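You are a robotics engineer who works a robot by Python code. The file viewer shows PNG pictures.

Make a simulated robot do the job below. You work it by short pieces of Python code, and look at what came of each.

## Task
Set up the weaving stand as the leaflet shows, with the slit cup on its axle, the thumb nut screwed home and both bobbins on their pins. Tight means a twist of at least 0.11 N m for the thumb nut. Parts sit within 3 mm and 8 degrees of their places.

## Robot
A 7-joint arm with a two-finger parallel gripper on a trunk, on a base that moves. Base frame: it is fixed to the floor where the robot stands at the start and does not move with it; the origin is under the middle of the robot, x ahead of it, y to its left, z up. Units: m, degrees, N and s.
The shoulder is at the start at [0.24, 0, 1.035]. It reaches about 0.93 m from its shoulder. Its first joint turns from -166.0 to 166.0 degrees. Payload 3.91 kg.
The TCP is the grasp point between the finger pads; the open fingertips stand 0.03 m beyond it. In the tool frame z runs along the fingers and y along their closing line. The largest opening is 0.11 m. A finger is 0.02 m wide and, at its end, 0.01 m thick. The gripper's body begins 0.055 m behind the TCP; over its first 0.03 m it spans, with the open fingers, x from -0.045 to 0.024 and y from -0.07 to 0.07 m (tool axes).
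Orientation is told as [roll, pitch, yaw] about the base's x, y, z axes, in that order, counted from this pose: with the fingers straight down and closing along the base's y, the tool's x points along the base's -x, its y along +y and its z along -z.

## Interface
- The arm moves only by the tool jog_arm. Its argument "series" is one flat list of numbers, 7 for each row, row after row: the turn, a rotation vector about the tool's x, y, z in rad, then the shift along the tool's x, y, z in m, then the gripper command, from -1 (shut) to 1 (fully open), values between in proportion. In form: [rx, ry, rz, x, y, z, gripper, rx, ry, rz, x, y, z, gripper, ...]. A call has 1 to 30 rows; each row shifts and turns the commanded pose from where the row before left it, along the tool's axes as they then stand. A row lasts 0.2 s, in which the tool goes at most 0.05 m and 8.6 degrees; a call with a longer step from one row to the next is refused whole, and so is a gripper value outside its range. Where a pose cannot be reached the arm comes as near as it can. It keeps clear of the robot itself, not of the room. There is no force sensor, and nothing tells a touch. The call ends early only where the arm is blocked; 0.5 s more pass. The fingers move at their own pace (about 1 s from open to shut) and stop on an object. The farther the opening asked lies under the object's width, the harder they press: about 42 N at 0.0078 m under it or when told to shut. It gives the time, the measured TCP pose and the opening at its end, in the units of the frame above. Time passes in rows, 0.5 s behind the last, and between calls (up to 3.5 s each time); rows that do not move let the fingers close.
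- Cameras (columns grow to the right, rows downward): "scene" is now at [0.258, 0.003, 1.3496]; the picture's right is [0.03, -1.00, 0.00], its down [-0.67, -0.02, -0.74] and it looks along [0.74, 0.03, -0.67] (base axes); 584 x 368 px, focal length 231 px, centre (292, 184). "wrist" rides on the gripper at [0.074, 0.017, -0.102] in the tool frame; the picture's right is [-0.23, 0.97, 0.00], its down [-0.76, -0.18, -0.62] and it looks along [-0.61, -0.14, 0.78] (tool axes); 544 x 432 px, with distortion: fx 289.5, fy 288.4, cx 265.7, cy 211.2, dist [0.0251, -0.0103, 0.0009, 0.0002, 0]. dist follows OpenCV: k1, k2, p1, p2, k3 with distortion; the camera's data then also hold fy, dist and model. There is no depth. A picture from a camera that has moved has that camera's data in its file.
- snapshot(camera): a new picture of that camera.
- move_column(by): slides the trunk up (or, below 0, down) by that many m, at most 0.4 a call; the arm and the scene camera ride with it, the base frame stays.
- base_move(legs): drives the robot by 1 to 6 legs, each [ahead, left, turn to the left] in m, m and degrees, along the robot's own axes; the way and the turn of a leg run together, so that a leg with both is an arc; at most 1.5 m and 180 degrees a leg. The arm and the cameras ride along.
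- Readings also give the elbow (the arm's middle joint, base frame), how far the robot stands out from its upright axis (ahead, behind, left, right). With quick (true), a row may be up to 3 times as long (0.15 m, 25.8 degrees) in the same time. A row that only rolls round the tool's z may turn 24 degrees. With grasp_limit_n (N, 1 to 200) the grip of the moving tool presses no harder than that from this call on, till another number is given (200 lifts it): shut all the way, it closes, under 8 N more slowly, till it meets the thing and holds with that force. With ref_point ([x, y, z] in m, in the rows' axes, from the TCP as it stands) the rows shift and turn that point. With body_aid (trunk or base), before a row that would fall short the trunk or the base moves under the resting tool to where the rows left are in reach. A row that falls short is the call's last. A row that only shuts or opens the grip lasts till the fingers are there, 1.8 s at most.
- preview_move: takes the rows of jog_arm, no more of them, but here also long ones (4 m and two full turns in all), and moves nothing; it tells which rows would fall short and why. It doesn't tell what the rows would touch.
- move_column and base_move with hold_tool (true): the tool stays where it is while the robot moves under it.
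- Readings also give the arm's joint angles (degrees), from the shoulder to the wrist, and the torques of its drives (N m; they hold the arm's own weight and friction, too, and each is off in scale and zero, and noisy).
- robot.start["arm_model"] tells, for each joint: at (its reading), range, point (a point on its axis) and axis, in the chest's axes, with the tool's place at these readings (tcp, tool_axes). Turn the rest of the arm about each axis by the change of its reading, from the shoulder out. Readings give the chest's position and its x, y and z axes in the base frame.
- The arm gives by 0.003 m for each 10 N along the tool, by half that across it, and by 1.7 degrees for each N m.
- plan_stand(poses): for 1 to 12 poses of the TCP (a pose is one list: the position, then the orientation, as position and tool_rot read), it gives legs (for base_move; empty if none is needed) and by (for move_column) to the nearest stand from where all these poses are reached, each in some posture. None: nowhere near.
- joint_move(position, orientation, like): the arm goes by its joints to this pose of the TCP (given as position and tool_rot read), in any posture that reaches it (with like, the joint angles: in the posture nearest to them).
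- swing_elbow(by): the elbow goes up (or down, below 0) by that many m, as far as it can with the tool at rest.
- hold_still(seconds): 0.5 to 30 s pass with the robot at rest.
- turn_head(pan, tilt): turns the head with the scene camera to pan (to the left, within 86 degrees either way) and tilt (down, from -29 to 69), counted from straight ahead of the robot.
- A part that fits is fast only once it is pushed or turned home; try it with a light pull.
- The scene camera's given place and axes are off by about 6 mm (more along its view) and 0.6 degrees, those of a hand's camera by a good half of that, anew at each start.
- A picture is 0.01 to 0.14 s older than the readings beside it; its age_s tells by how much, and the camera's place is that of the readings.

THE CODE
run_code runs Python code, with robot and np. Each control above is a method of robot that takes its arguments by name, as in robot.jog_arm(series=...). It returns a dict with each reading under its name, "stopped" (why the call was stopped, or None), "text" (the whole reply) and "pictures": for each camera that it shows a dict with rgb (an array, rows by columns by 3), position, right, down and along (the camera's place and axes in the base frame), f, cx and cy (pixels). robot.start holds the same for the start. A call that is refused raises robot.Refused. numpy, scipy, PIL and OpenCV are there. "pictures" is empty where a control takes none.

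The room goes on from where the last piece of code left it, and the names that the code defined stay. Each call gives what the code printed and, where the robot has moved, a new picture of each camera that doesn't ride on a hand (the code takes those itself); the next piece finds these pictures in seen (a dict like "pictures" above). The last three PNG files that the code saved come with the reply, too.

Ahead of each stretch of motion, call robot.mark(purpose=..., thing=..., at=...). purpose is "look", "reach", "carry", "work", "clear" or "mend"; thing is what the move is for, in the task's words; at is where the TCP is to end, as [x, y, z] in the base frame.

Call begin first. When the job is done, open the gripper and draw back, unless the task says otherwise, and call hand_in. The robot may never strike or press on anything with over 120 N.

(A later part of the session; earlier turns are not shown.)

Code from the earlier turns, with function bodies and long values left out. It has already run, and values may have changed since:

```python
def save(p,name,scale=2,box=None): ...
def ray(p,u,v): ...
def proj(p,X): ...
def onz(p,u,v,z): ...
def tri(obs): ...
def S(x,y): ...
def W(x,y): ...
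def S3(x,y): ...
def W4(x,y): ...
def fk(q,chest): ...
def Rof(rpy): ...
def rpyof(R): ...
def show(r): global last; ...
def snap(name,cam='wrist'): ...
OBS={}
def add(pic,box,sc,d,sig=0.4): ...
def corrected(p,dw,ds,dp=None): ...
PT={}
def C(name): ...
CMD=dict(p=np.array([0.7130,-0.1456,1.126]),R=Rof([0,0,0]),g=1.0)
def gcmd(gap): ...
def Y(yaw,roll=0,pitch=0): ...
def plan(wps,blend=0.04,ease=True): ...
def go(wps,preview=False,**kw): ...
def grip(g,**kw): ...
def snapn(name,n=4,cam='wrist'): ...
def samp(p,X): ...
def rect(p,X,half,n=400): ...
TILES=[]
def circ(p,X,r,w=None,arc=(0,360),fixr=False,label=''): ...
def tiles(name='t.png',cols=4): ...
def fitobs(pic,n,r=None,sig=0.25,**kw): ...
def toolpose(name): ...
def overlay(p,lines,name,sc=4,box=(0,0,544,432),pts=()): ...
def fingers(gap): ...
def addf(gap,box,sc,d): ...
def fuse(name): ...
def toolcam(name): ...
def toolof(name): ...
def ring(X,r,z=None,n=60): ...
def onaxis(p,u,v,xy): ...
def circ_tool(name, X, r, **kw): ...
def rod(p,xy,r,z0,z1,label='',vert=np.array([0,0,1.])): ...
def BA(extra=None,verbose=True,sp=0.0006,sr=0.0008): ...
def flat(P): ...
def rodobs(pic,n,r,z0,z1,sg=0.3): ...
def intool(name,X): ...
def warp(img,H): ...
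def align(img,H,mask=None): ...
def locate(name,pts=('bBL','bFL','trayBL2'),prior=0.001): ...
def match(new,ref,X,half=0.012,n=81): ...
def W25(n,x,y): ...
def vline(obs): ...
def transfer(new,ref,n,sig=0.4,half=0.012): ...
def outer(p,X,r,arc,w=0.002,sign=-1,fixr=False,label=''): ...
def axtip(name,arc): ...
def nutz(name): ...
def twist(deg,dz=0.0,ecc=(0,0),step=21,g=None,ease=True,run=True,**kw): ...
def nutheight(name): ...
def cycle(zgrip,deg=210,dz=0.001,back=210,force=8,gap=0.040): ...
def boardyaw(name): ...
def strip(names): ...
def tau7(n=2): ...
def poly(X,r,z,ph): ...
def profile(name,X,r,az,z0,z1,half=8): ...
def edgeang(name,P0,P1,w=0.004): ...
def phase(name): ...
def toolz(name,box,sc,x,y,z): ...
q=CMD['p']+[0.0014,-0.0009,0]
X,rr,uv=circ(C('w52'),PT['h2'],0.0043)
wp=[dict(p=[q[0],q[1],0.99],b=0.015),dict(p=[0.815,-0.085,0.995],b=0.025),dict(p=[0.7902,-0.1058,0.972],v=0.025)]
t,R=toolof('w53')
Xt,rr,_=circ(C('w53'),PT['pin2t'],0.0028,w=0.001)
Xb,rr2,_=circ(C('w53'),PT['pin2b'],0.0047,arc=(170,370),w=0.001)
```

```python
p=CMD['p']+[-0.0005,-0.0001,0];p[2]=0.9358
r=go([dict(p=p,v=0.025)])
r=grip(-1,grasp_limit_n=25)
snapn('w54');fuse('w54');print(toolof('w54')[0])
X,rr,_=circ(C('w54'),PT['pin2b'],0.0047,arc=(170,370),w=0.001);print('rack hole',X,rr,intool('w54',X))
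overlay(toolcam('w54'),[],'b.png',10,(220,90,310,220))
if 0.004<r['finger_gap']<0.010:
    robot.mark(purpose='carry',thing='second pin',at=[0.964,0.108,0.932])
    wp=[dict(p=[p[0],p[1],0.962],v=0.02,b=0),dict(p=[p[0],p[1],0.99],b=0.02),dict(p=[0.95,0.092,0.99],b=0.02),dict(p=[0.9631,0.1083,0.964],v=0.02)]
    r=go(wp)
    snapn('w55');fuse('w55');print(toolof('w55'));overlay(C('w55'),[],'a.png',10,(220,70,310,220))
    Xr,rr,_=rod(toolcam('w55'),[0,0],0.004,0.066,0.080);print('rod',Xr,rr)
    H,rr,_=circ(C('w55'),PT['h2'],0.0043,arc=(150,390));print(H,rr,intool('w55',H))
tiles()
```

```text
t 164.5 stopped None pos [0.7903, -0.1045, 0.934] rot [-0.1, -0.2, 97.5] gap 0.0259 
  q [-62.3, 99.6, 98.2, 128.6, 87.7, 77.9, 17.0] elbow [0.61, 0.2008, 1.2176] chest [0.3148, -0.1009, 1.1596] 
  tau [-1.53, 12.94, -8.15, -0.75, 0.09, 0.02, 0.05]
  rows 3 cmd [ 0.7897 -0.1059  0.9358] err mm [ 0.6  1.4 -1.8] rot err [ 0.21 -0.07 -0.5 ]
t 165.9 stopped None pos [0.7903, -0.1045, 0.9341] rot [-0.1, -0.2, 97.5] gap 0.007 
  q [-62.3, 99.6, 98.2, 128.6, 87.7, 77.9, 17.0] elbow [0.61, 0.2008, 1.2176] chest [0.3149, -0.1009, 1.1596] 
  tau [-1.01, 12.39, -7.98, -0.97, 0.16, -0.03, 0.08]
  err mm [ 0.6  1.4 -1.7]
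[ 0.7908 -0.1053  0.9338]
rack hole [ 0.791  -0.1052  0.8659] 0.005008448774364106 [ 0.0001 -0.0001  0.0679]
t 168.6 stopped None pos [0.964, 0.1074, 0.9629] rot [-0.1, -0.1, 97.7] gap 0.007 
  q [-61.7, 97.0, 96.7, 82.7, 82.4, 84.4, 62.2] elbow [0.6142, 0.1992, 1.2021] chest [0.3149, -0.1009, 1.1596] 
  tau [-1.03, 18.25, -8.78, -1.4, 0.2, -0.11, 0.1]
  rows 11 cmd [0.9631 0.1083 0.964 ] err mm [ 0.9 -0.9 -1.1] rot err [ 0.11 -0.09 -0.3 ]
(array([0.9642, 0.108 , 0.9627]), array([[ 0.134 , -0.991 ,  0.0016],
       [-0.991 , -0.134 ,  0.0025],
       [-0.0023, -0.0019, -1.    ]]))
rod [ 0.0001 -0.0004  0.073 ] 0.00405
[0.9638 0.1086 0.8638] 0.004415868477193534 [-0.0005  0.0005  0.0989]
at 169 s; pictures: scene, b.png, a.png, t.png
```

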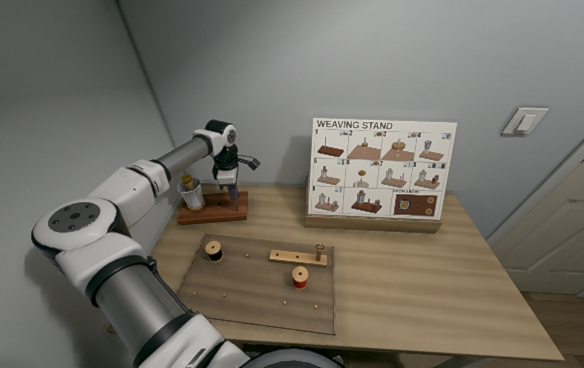

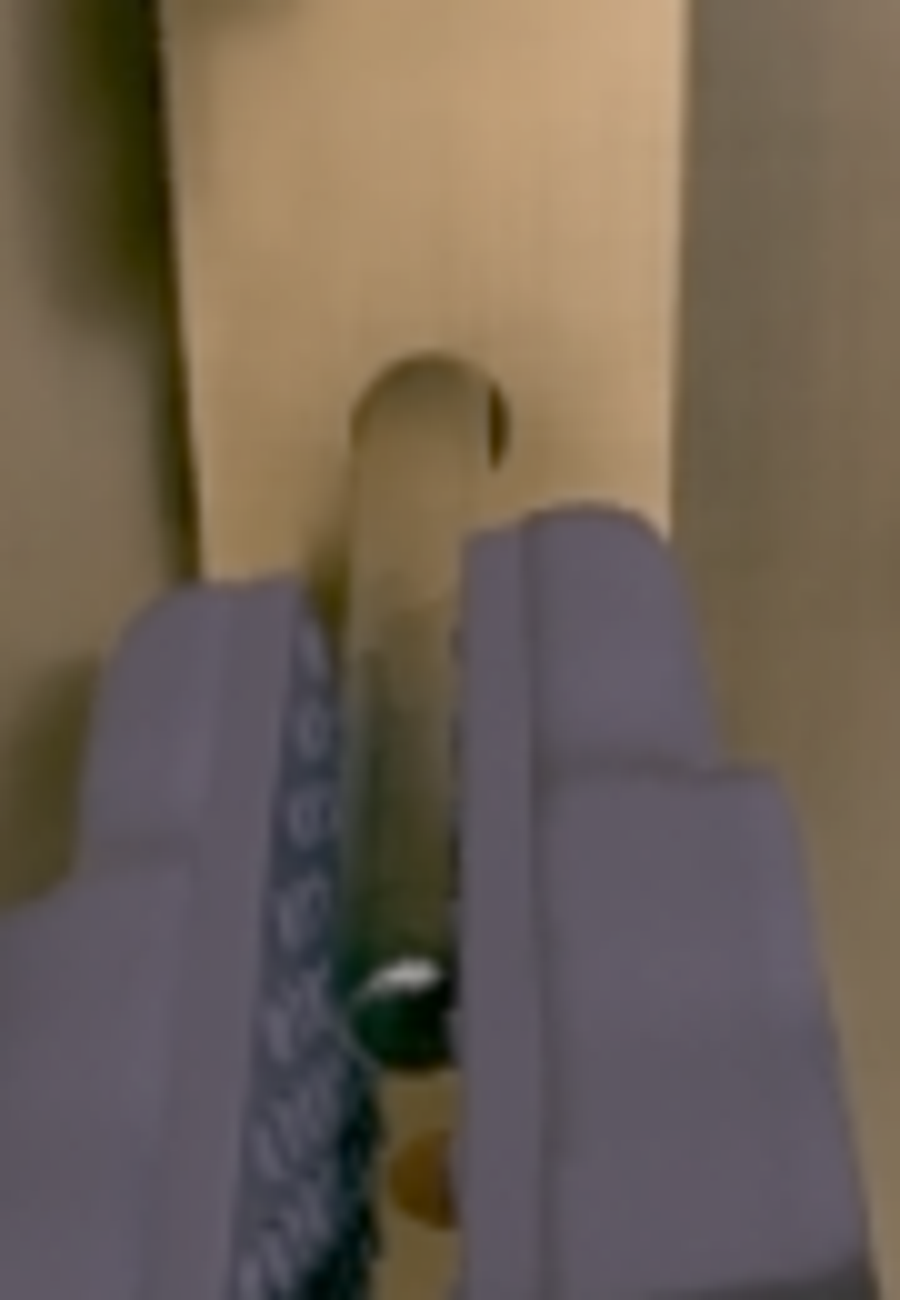

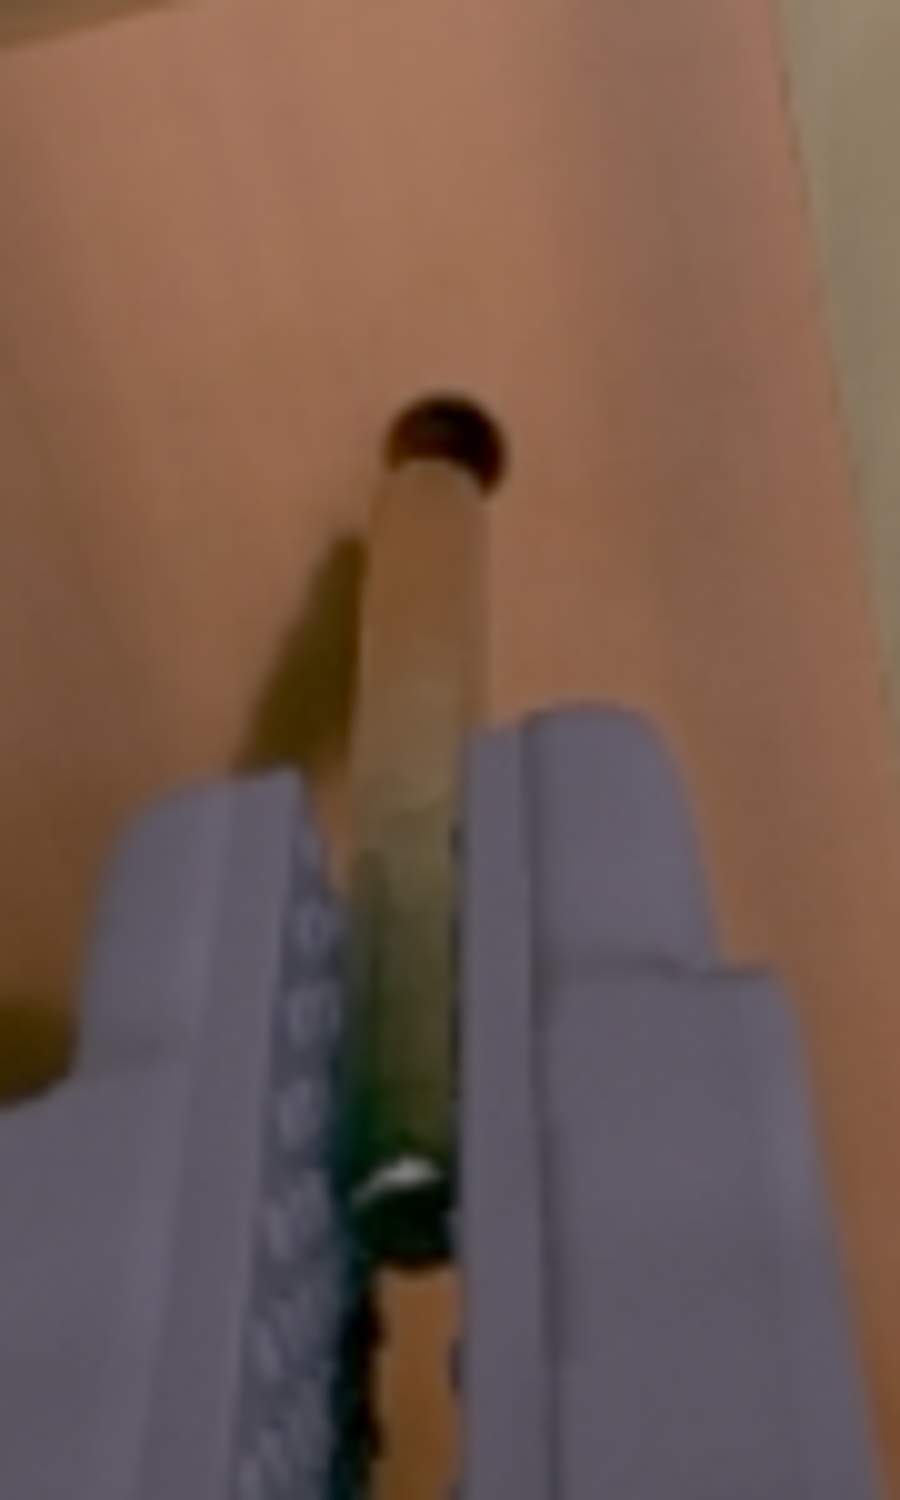

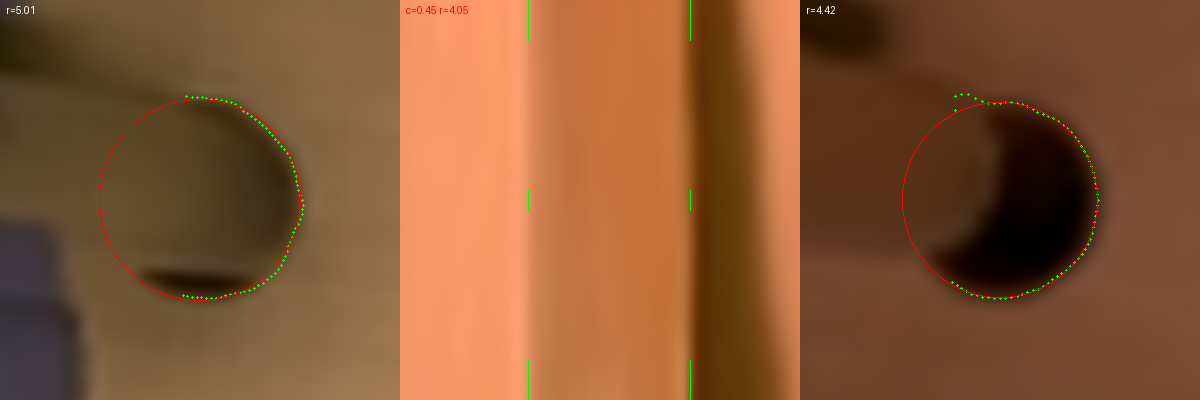

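```python
q=CMD['p']+[-0.0009,0.0007,0]
r=go([dict(p=[q[0],q[1],0.953],v=0.010,b=0),dict(p=[q[0],q[1],0.940],v=0.005)])
if r['joint torques'][1]>16.5 and r['position'][2]<0.9412:
    r=go([dict(p=[q[0],q[1],0.9275],v=0.005)])
snapn('w56');fuse('w56');print(toolof('w56')[0]);overlay(C('w56'),[],'a.png',8,(220,70,310,220))
```

```text
t 170.1 stopped None pos [0.9639, 0.1099, 0.9385] rot [-0.1, -0.2, 97.6] gap 0.007 
  q [-61.6, 95.2, 98.2, 82.7, 84.0, 82.5, 62.0] elbow [0.6178, 0.1994, 1.1843] chest [0.3149, -0.1009, 1.1596] 
  tau [-0.8, 18.38, -8.86, -1.48, 0.19, -0.07, 0.06]
  rows 6 cmd [0.9622 0.109  0.94  ] err mm [ 1.7  0.9 -1.5] rot err [ 0.21 -0.07 -0.4 ]
t 171.1 stopped None pos [0.9635, 0.1094, 0.9327] rot [-0.2, -0.2, 97.7] gap 0.007 
  q [-61.5, 94.7, 98.7, 82.6, 84.5, 82.0, 62.0] elbow [0.6168, 0.2009, 1.1811] chest [0.3143, -0.1001, 1.1591] 
  tau [-0.64, 12.59, -4.53, -0.56, 0.22, -0.32, 0.04]
  rows 4 cmd [0.9622 0.109  0.9275] err mm [1.3 0.4 5.2] rot err [ 0.23 -0.17 -0.3 ]
[0.9631 0.1084 0.9326]
at 171 s; pictures: scene, a.png
```

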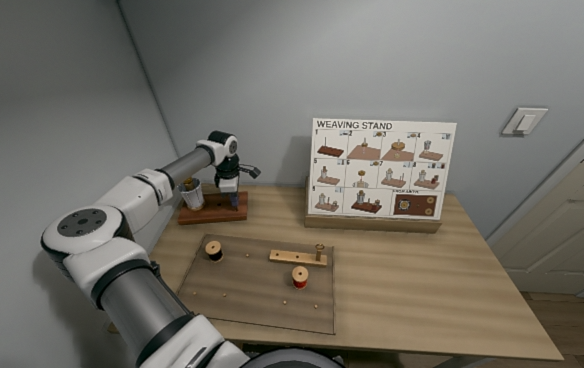

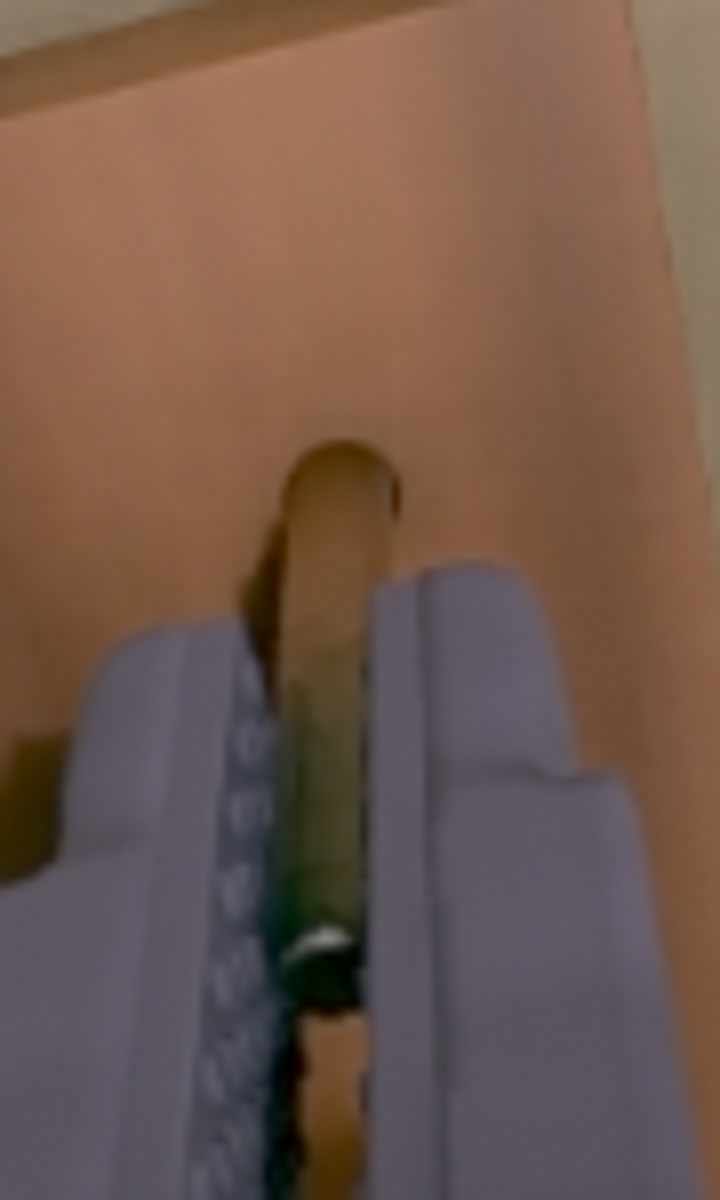

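```python
robot.mark(purpose='clear',thing='second pin',at=[0.963,0.109,0.975])
r=grip(gcmd(0.026))
snapn('w57',2);fuse('w57')
robot.mark(purpose='reach',thing='black bobbin',at=[0.7928,0.1373,0.91])
wp=[dict(p=[q[0],q[1],0.985],b=0.015,g=gcmd(0.04)),dict(p=[0.82,0.133,0.975],b=0.025,g=gcmd(0.06)),dict(p=[0.792,0.1375,0.945],v=0.025)]
r=go(wp)
snapn('w58');fuse('w58');overlay(C('w58'),[],'a.png',2.5)
t,R=toolof('w58');X,rr,_=circ(C('w58'),PT['black'],0.0045);X2,rr2,_=circ(C('w58'),PT['black'],0.021);print(t,X,rr,X2,rr2,intool('w58',X));tiles()
```

```text
t 172.5 stopped None pos [0.9642, 0.1084, 0.9272] rot [-0.2, -0.2, 97.7] gap 0.0261 
  q [-61.6, 94.3, 99.0, 82.8, 84.9, 81.5, 61.8] elbow [0.6144, 0.2009, 1.1818] chest [0.3144, -0.1007, 1.1591] 
  tau [-1.29, 18.97, -8.79, -1.02, 0.2, -0.11, 0.04]
  err mm [ 2.  -0.6 -0.3]
t 174.4 stopped None pos [0.7929, 0.1377, 0.9434] rot [0.0, -0.2, 97.6] gap 0.0601 
  q [-88.9, 97.7, 96.7, 114.7, 85.9, 80.8, 57.3] elbow [0.4547, 0.2563, 1.2052] chest [0.3153, -0.1, 1.1595] 
  tau [-0.52, 14.06, -8.61, -1.43, 0.1, 0.05, 0.07]
  rows 8 cmd [0.792  0.1375 0.945 ] err mm [ 0.9  0.2 -1.6] rot err [ 0.2   0.03 -0.4 ]
[0.7933 0.1385 0.9436] [0.7921 0.1367 0.8978] 0.004486868699306942 [0.7921 0.1365 0.8978] 0.0211959356752256 [0.0018 0.0015 0.0459]
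at 174 s; pictures: scene, a.png, t.png
```

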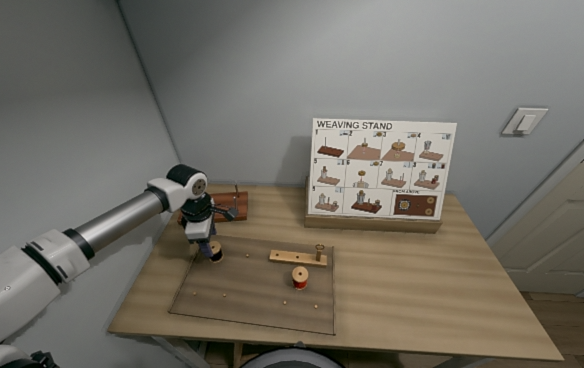

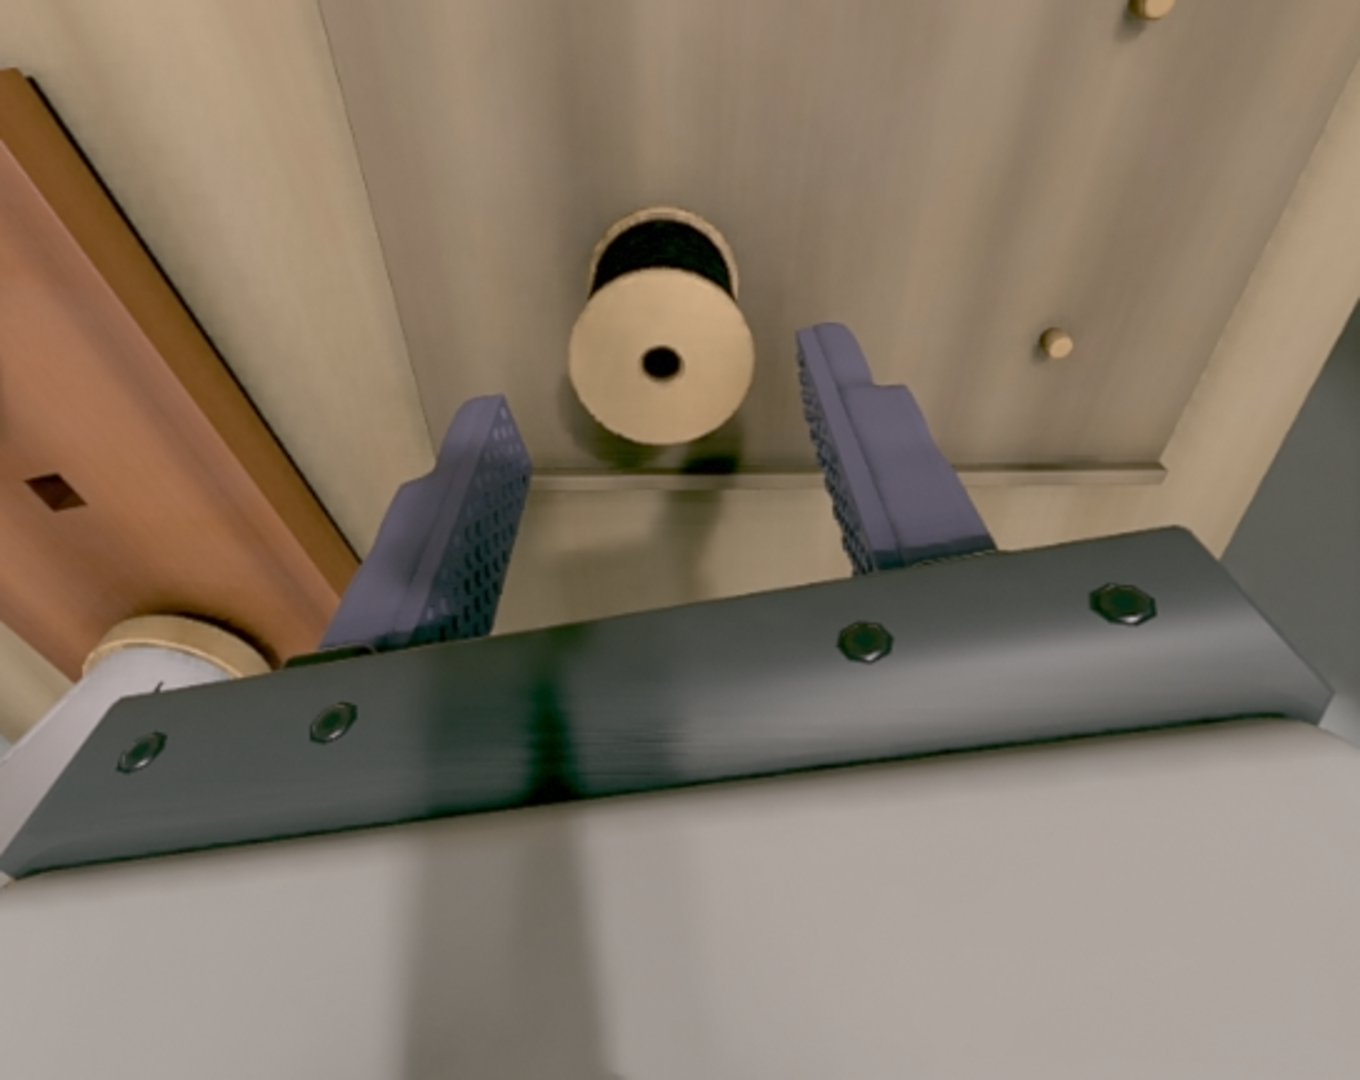

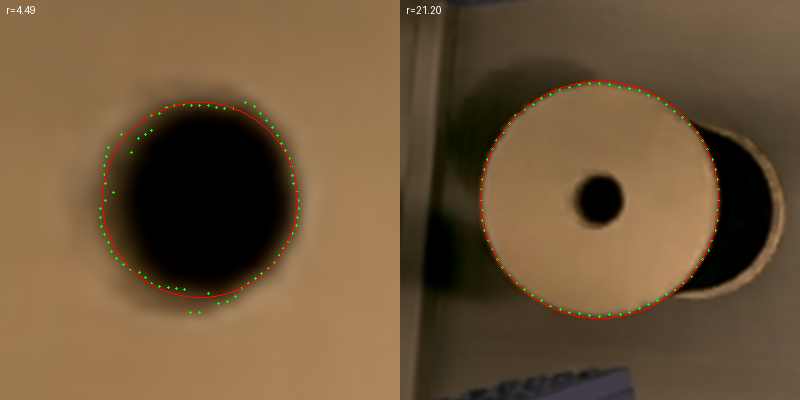

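```python
p=CMD['p']+[-0.0011,-0.0018,0];p[2]=0.911
r=go([dict(p=p,v=0.025)])
r=grip(-1,grasp_limit_n=15)
snapn('w59');fuse('w59');t59=toolof('w59')[0];print(t59);zt=t59[2]-0.8978
def bobbin(name,zt):
    a=circ_tool(name,[0,0,zt],0.0212,label=name);b=outer(toolcam(name),[a[0][0],a[0][1],zt+0.0495],0.021,(-60,60),w=0.002,fixr=True,label=name);print(name,'top',a[0],round(a[1]*1000,2),'bottom flange',b[0]);return a[0],b[0]
bobbin('w59',zt)
if 0.038<r['finger_gap']<0.044:
    robot.mark(purpose='carry',thing='black bobbin',at=[1.031,0.118,0.927])
    wp=[dict(p=[p[0],p[1],0.97],b=0.04),dict(p=[0.92,0.135,1.02],b=0.04),dict(p=[1.027,0.146,1.012],v=0.03)]
    r=go(wp)
    snapn('w60');fuse('w60');print(toolof('w60'));bobbin('w60',zt)
    overlay(C('w60'),[[PT[n],PT[n]+[0,0,0.065]] for n in ('h1','h2')],'a.png',5,(170,0,470,220))
overlay(C('w57'),[[PT[n],PT[n]+[0,0,0.065]] for n in ('h1','h2')],'b.png',5,(60,90,360,280))
tiles()
```

```text
t 175.5 stopped None pos [0.7945, 0.1364, 0.9109] rot [0.0, -0.2, 97.6] gap 0.0601 
  q [-88.3, 95.5, 100.4, 114.7, 89.4, 78.4, 56.5] elbow [0.461, 0.2579, 1.1887] chest [0.3153, -0.1, 1.1595] 
  tau [-1.41, 14.36, -8.54, -0.45, 0.23, -0.09, 0.03]
  rows 3 cmd [0.7909 0.1357 0.911 ] err mm [ 3.6  0.7 -0.1] rot err [ 0.2   0.03 -0.4 ]
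t 177.5 stopped None pos [0.7944, 0.1363, 0.9108] rot [0.0, -0.2, 97.6] gap 0.0416 
  q [-88.3, 95.5, 100.4, 114.7, 89.5, 78.4, 56.5] elbow [0.461, 0.2579, 1.1887] chest [0.3154, -0.1, 1.1595] 
  tau [-1.06, 14.29, -8.56, -0.72, 0.14, 0.02, 0.09]
  err mm [ 3.5  0.6 -0.2]
[0.7934 0.1367 0.9104]
w59 top [-0.0001  0.0002  0.0126] 21.56 bottom flange [-0.0008 -0.0004  0.0621]
t 179.9 stopped None pos [1.0299, 0.1449, 1.0114] rot [0.1, -0.1, 97.6] gap 0.0416 
  q [-50.7, 98.5, 95.3, 57.9, 80.1, 90.2, 75.5] elbow [0.6687, 0.1556, 1.2096] chest [0.3153, -0.1, 1.1595] 
  tau [-1.45, 21.47, -7.34, -1.5, 0.23, -0.06, 0.04]
  rows 10 cmd [1.027 0.146 1.012] err mm [ 2.9 -1.1 -0.6] rot err [ 0.09  0.11 -0.4 ]
(array([1.0291, 0.1453, 1.0113]), array([[ 0.1345, -0.9909, -0.0029],
       [-0.9909, -0.1345,  0.0021],
       [-0.0025,  0.0025, -1.    ]]))
w60 top [0.0001 0.0003 0.0126] 21.33 bottom flange [-0.0002 -0.0002  0.0621]
at 180 s; pictures: scene, a.png, b.png, t.png
```

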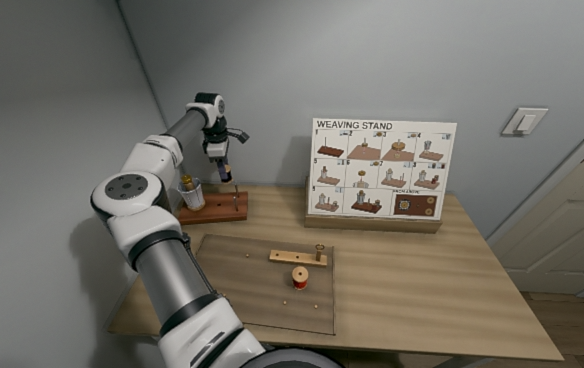

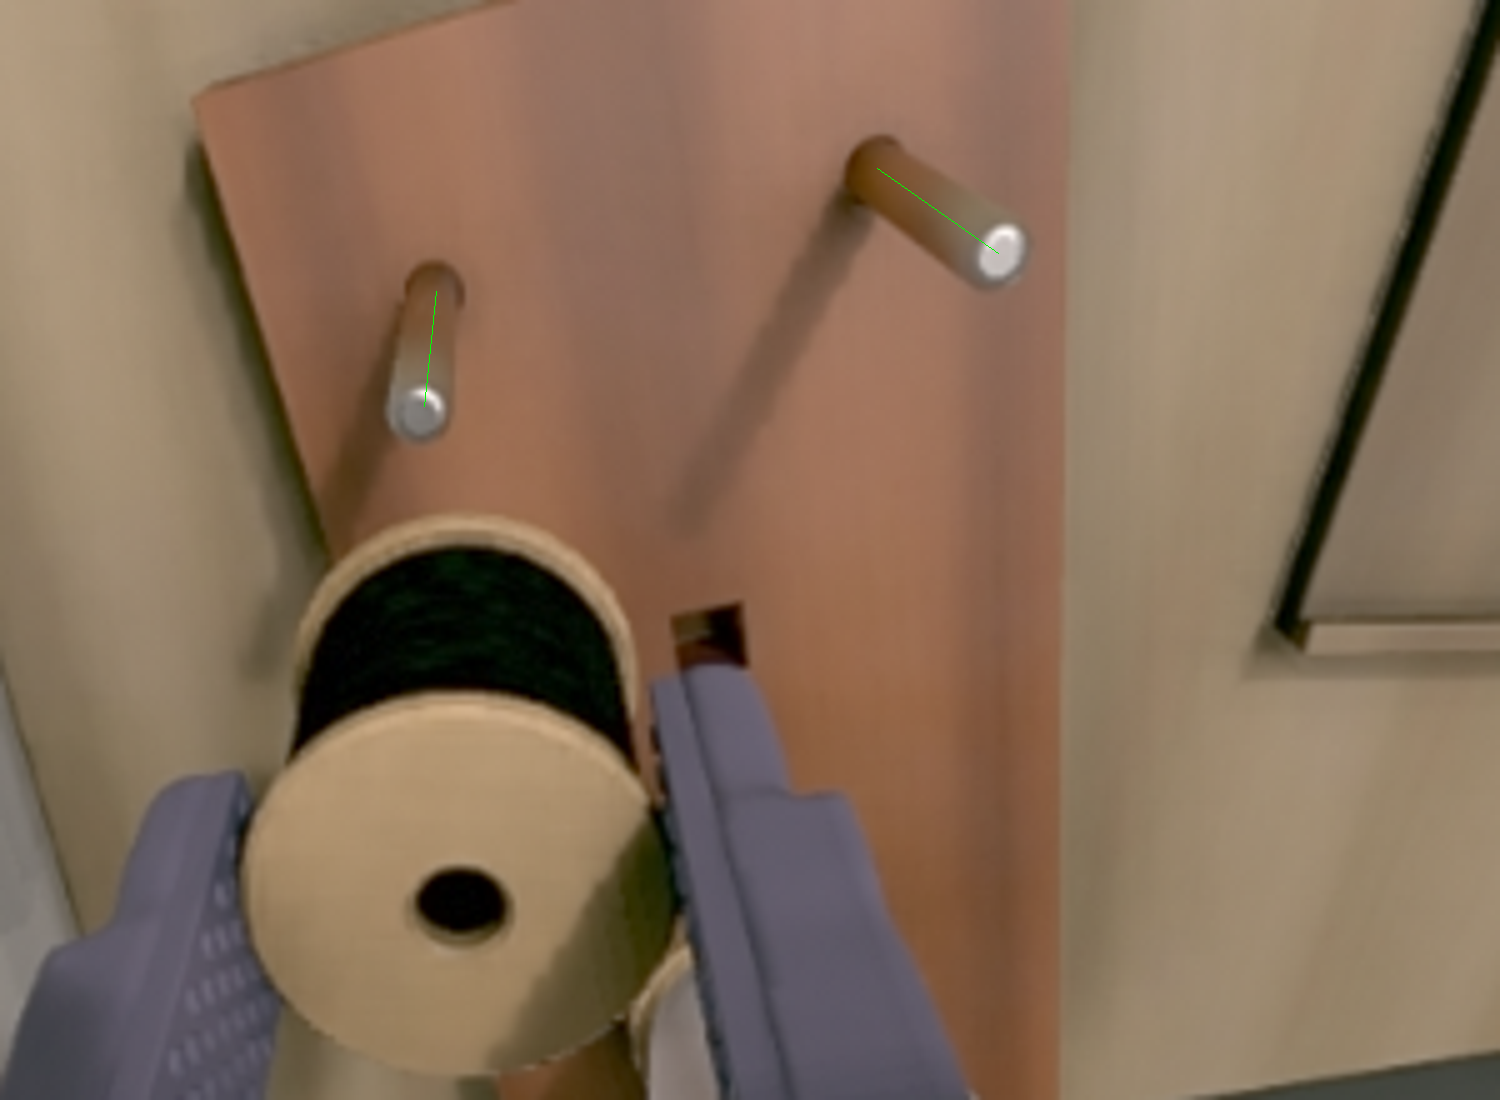

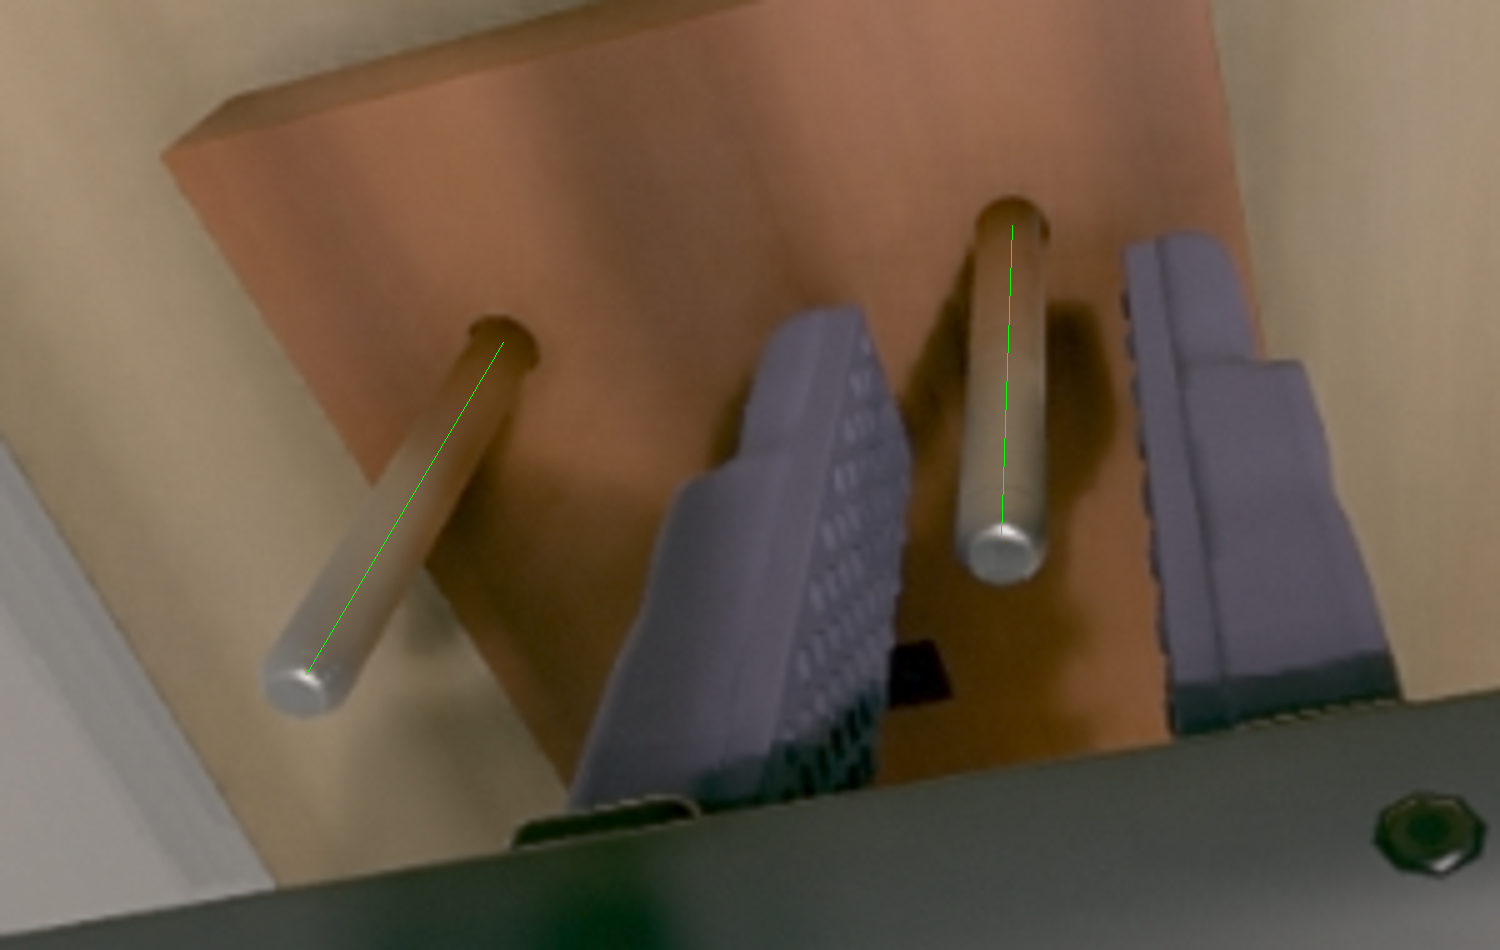

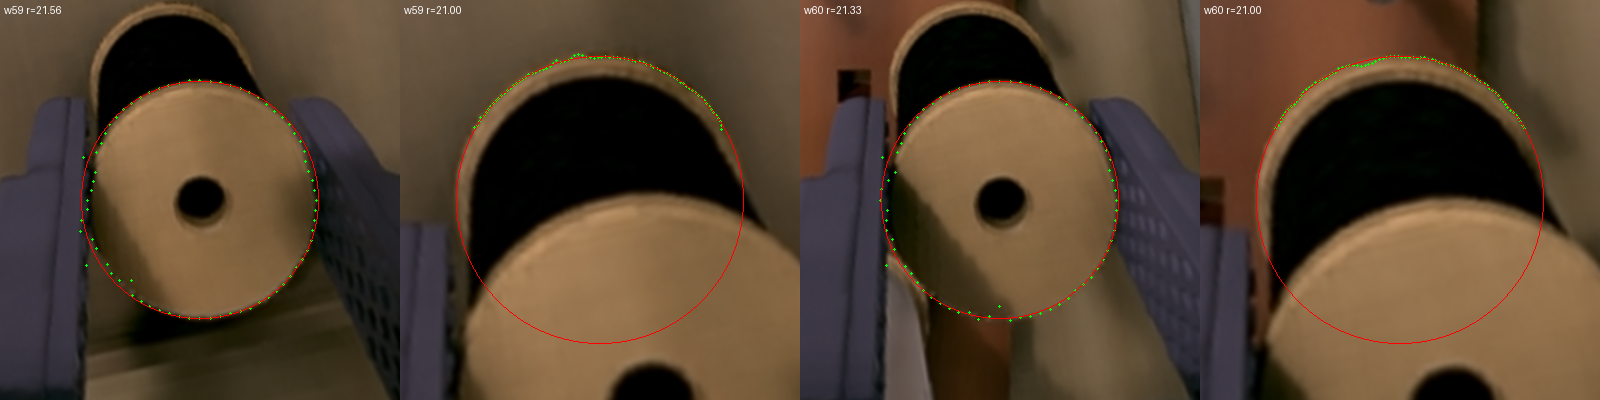

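```python
add('w60',(170,0),5,dict(pA=(419,413),pB=(1002,251),h1=(435,292),h2=(877,168),trayBL2=(1306,652),bBR=(191,101)),0.4)
add('w57',(60,90),5,dict(pA=(297,697),pB=(1000,556),h1=(504,347),h2=(1012,233),bBR=(161,156)),0.4)
for n in ('h1','h2'): fitobs('w48',n,r=0.0043,**(dict(arc=(150,390)) if n=='h1' else {}))
add('w48',(0,0),2,dict(sq=(641,360),bFR=(806,45),bBR=(419,151),trayBL2=(897,359)),0.5);TILES.clear()
BA(extra=flat,verbose=['pA','pB','h1','h2','sq'])
t,R=toolof('w60');bot=t+R@[-0.0003,-0.0002,0.0635];d=PT['pA']-bot;print(bot,d)
q=CMD['p']+[d[0],d[1],0]
r=go([dict(p=[q[0],q[1]+0.002,1.006],v=0.02,b=0.005),dict(p=[q[0],q[1],0.999],v=0.006)])
snapn('w61');fuse('w61');t,R=toolof('w61')
dd=[match('w61','w60',PT[n],0.008) for n in ('h2','bBR')];print(dd);print('bottom',t+R@[-0.0003,-0.0002,0.0635],'pin',PT['pA'])
overlay(C('w61'),[[PT['h1'],PT['pA']],[PT['h2'],PT['pB']]],'a.png',5,(170,0,470,220))
```

```text
w48 h1 [1.0314 0.1176 0.8638] r 4.35 duv 
w48 h2 [0.9641 0.1075 0.8638] r 4.32 duv 
dw [ 0.0021  0.0033 -0.0023 -0.0013 -0.0001 -0.0035] +- [0.0002 0.0007 0.001  0.0013 0.0011 0.001 ] cost 74.1
sq [0.9879 0.1794 0.8635] [0.3 0.4 1.3]
h1 [1.0315 0.1183 0.8636] [0.3 0.4 1.3]
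h2 [0.9642 0.1083 0.8636] [0.3 0.4 1.3]
pA [1.0319 0.1187 0.9304] [0.4 0.5 1.4]
pB [0.9643 0.1077 0.9309] [0.3 0.5 1.4]
bad {('w1', 'pin1t'): array([1.6, 0.4]), ('w29', 'slv2'): array([ 1.4, -0.5])}
[1.029  0.146  0.9475] [ 0.0028 -0.0273 -0.0171]
t 181.0 stopped None pos [1.0301, 0.1187, 0.9974] rot [-0.1, -0.2, 97.6] gap 0.0416 
  q [-50.0, 97.8, 95.7, 61.4, 80.6, 88.8, 71.5] elbow [0.6701, 0.1516, 1.2051] chest [0.3154, -0.1, 1.1595] 
  tau [-0.8, 21.43, -7.83, -1.43, 0.15, -0.02, 0.04]
  rows 4 cmd [1.0298 0.1187 0.999 ] err mm [ 0.3 -0.  -1.6] rot err [ 0.21 -0.07 -0.4 ]
[(array([-0.0006, -0.0006,  0.    ]), 0.9617592797600701), (array([-0.0006, -0.0025,  0.    ]), 0.9269490702494857)]
bottom [1.0307 0.1181 0.934 ] pin [1.0319 0.1187 0.9304]
at 181 s; pictures: scene, a.png
```

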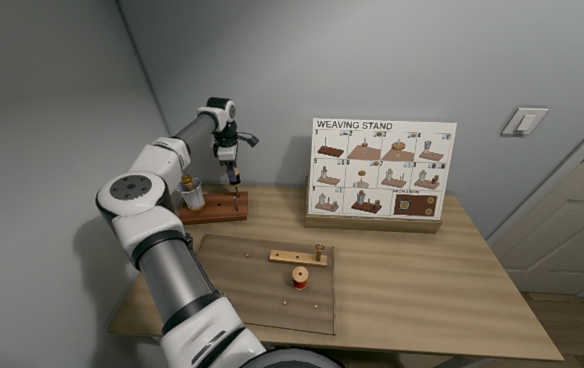

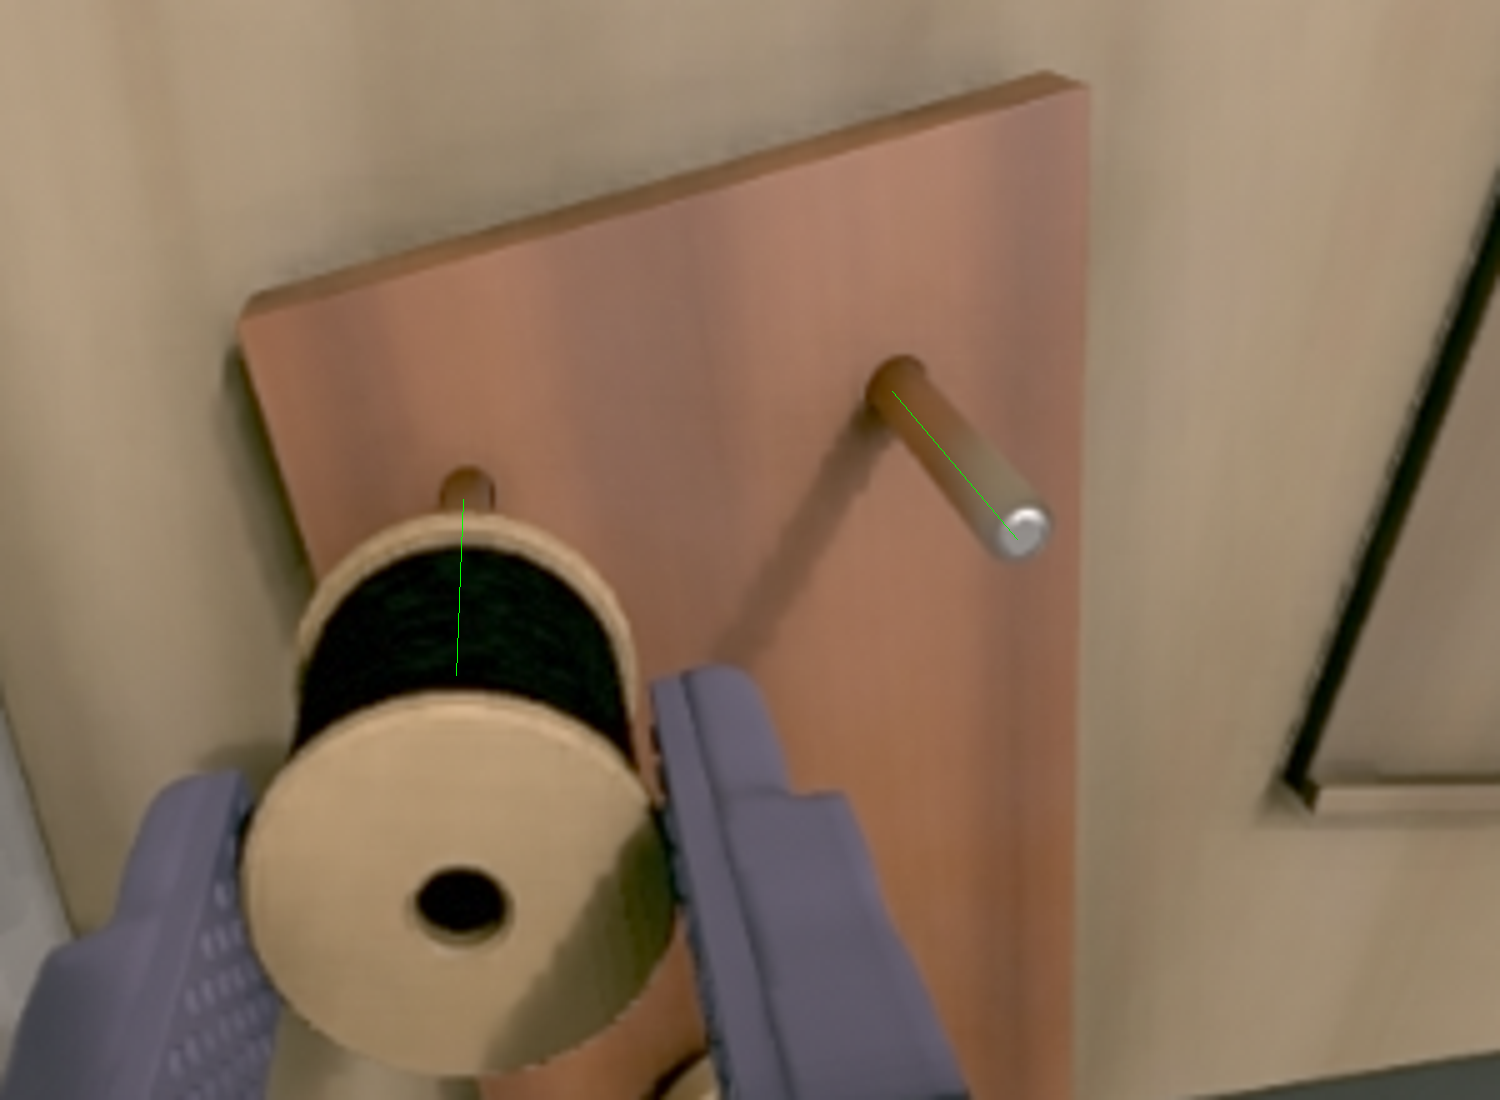

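```python
q=CMD['p']+[0.0005,0,0]
r=go([dict(p=[q[0],q[1],0.984],v=0.005)])
snapn('w62',2);fuse('w62');a,b=bobbin('w62',zt);TILES.clear()
if r['joint torques'][1]>19.5 and np.linalg.norm(b[:2]-[-0.0002,-0.0002])<0.0015:
    r=go([dict(p=[q[0],q[1],0.936],v=0.022,b=0),dict(p=[q[0],q[1],0.9272],v=0.006)])
    snapn('w63',2)
    if r['position'][2]<0.931:
        robot.mark(purpose='clear',thing='black bobbin',at=[1.031,0.118,0.985])
        r=grip(gcmd(0.056))
snapn('w64');fuse('w64');overlay(C('w64'),[],'a.png',5,(170,0,470,260))
```

```text
t 182.4 stopped None pos [1.031, 0.1184, 0.9836] rot [0.1, -0.2, 97.6] gap 0.0416 
  q [-50.0, 96.7, 96.4, 61.6, 81.3, 87.7, 71.3] elbow [0.6741, 0.1533, 1.1963] chest [0.3154, -0.1, 1.1595] 
  tau [-1.03, 20.66, -7.7, -1.51, 0.22, -0.1, 0.08]
  rows 5 cmd [1.0303 0.1187 0.984 ] err mm [ 0.7 -0.3 -0.4] rot err [ 0.18  0.13 -0.4 ]
w62 top [0.0002 0.0001 0.0126] 21.24 bottom flange [-0.0002 -0.0002  0.0621]
t 183.8 stopped None pos [1.0327, 0.1173, 0.9279] rot [0.1, -0.2, 97.6] gap 0.0416 
  q [-49.8, 92.5, 98.9, 61.6, 83.8, 83.5, 71.1] elbow [0.6771, 0.1533, 1.1689] chest [0.3153, -0.1, 1.1595] 
  tau [-0.97, 19.76, -7.09, -1.69, 0.28, -0.22, 0.13]
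  rows 6 cmd [1.0303 0.1187 0.9272] err mm [ 2.4 -1.4  0.7] rot err [ 0.18  0.13 -0.4 ]
t 184.6 stopped None pos [1.0311, 0.1185, 0.9259] rot [0.2, -0.2, 97.6] gap 0.0562 
  q [-49.9, 92.4, 99.0, 61.6, 83.8, 83.4, 71.1] elbow [0.6742, 0.1549, 1.1709] chest [0.3154, -0.1, 1.1594] 
  tau [-1.25, 21.21, -7.86, -1.18, 0.15, -0.05, 0.07]
  err mm [ 0.8 -0.2 -1.3]
at 185 s; pictures: scene, a.png
```

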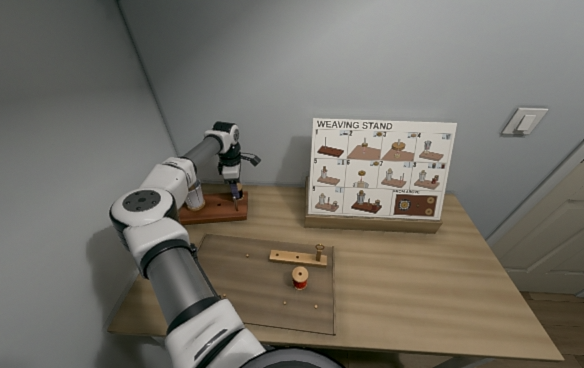

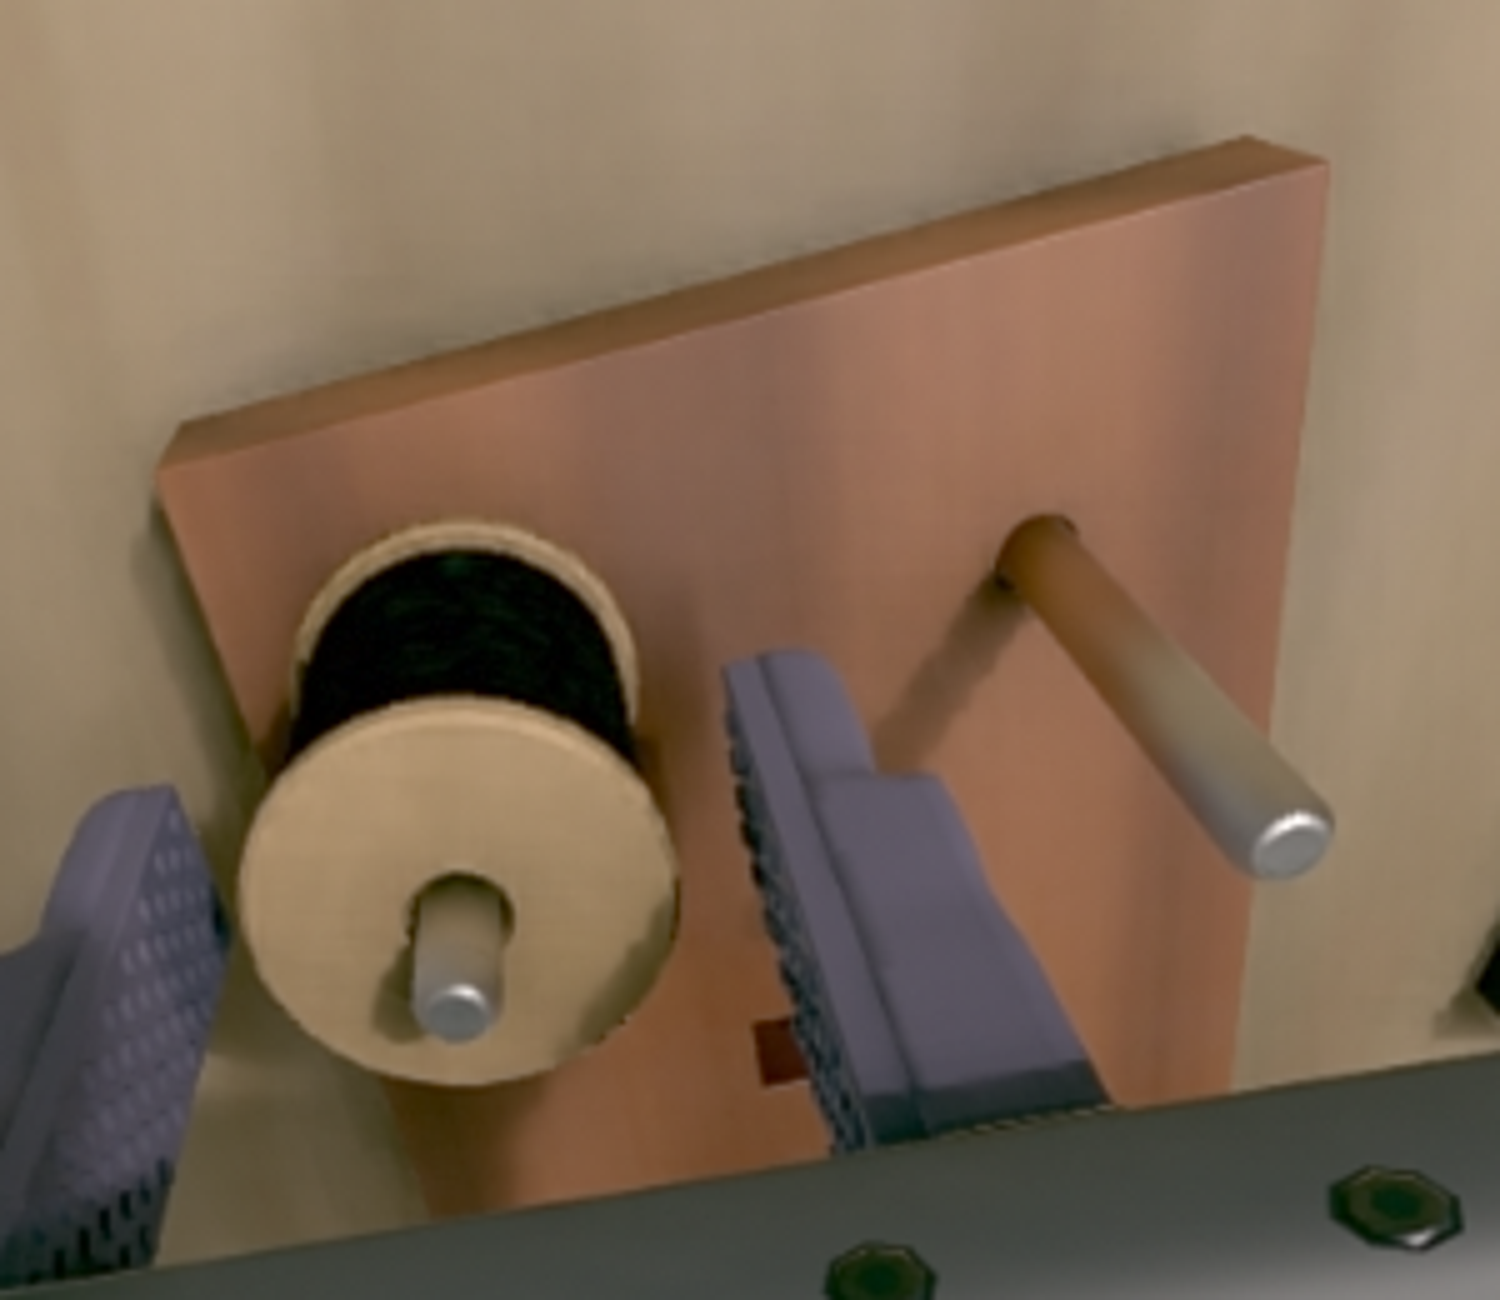

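```python
add('w1',(230,0),5,dict(ring=(160,755)),0.5);add('s1',(155,130),7,dict(ring=(1186,575)),0.5)
print('ring',tri([(C('w1'),*OBS[('w1','ring')][:2]),(C('s1'),*OBS[('s1','ring')][:2])]))
robot.mark(purpose='reach',thing='red bobbin',at=[0.7236,-0.114,0.91])
wp=[dict(p=[q[0],q[1],0.995],b=0.02),dict(p=[0.76,-0.085,0.995],b=0.035,g=gcmd(0.06)),dict(p=[0.7228,-0.1145,0.945],v=0.03)]
go(wp+[dict(p=[0.7228,-0.1145,0.91])],preview=True)
r=go(wp)
snapn('w65');fuse('w65');overlay(C('w65'),[],'a.png',2.5)
t,R=toolof('w65');X,rr,_=circ(C('w65'),PT['red'],0.0045);X2,rr2,_=circ(C('w65'),PT['red'],0.021);print(t,X,rr,X2,rr2,intool('w65',X));tiles()
```

```text
ring (array([ 0.7869, -0.1658,  0.9294]), [0.0001, 0.0001])
14 rows every row is in reach
t 187.8 stopped None pos [0.7233, -0.1139, 0.9439] rot [0.1, -0.1, 97.6] gap 0.0591 
  q [-66.8, 101.2, 96.7, 140.7, 88.0, 77.2, 9.2] elbow [0.5846, 0.2085, 1.2297] chest [0.3145, -0.0994, 1.1614] 
  tau [-1.16, 10.62, -6.8, -0.8, 0.21, -0.05, 0.1]
  rows 13 cmd [ 0.7228 -0.1145  0.945 ] err mm [ 0.5  0.6 -1.1] rot err [ 0.09  0.11 -0.4 ]
[ 0.7229 -0.1138  0.944 ] [ 0.724  -0.1132  0.8978] 0.004626644047424208 [ 0.724  -0.1132  0.8978] 0.021107832516298334 [-0.0003 -0.0011  0.0462]
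at 188 s; pictures: scene, a.png, t.png
```

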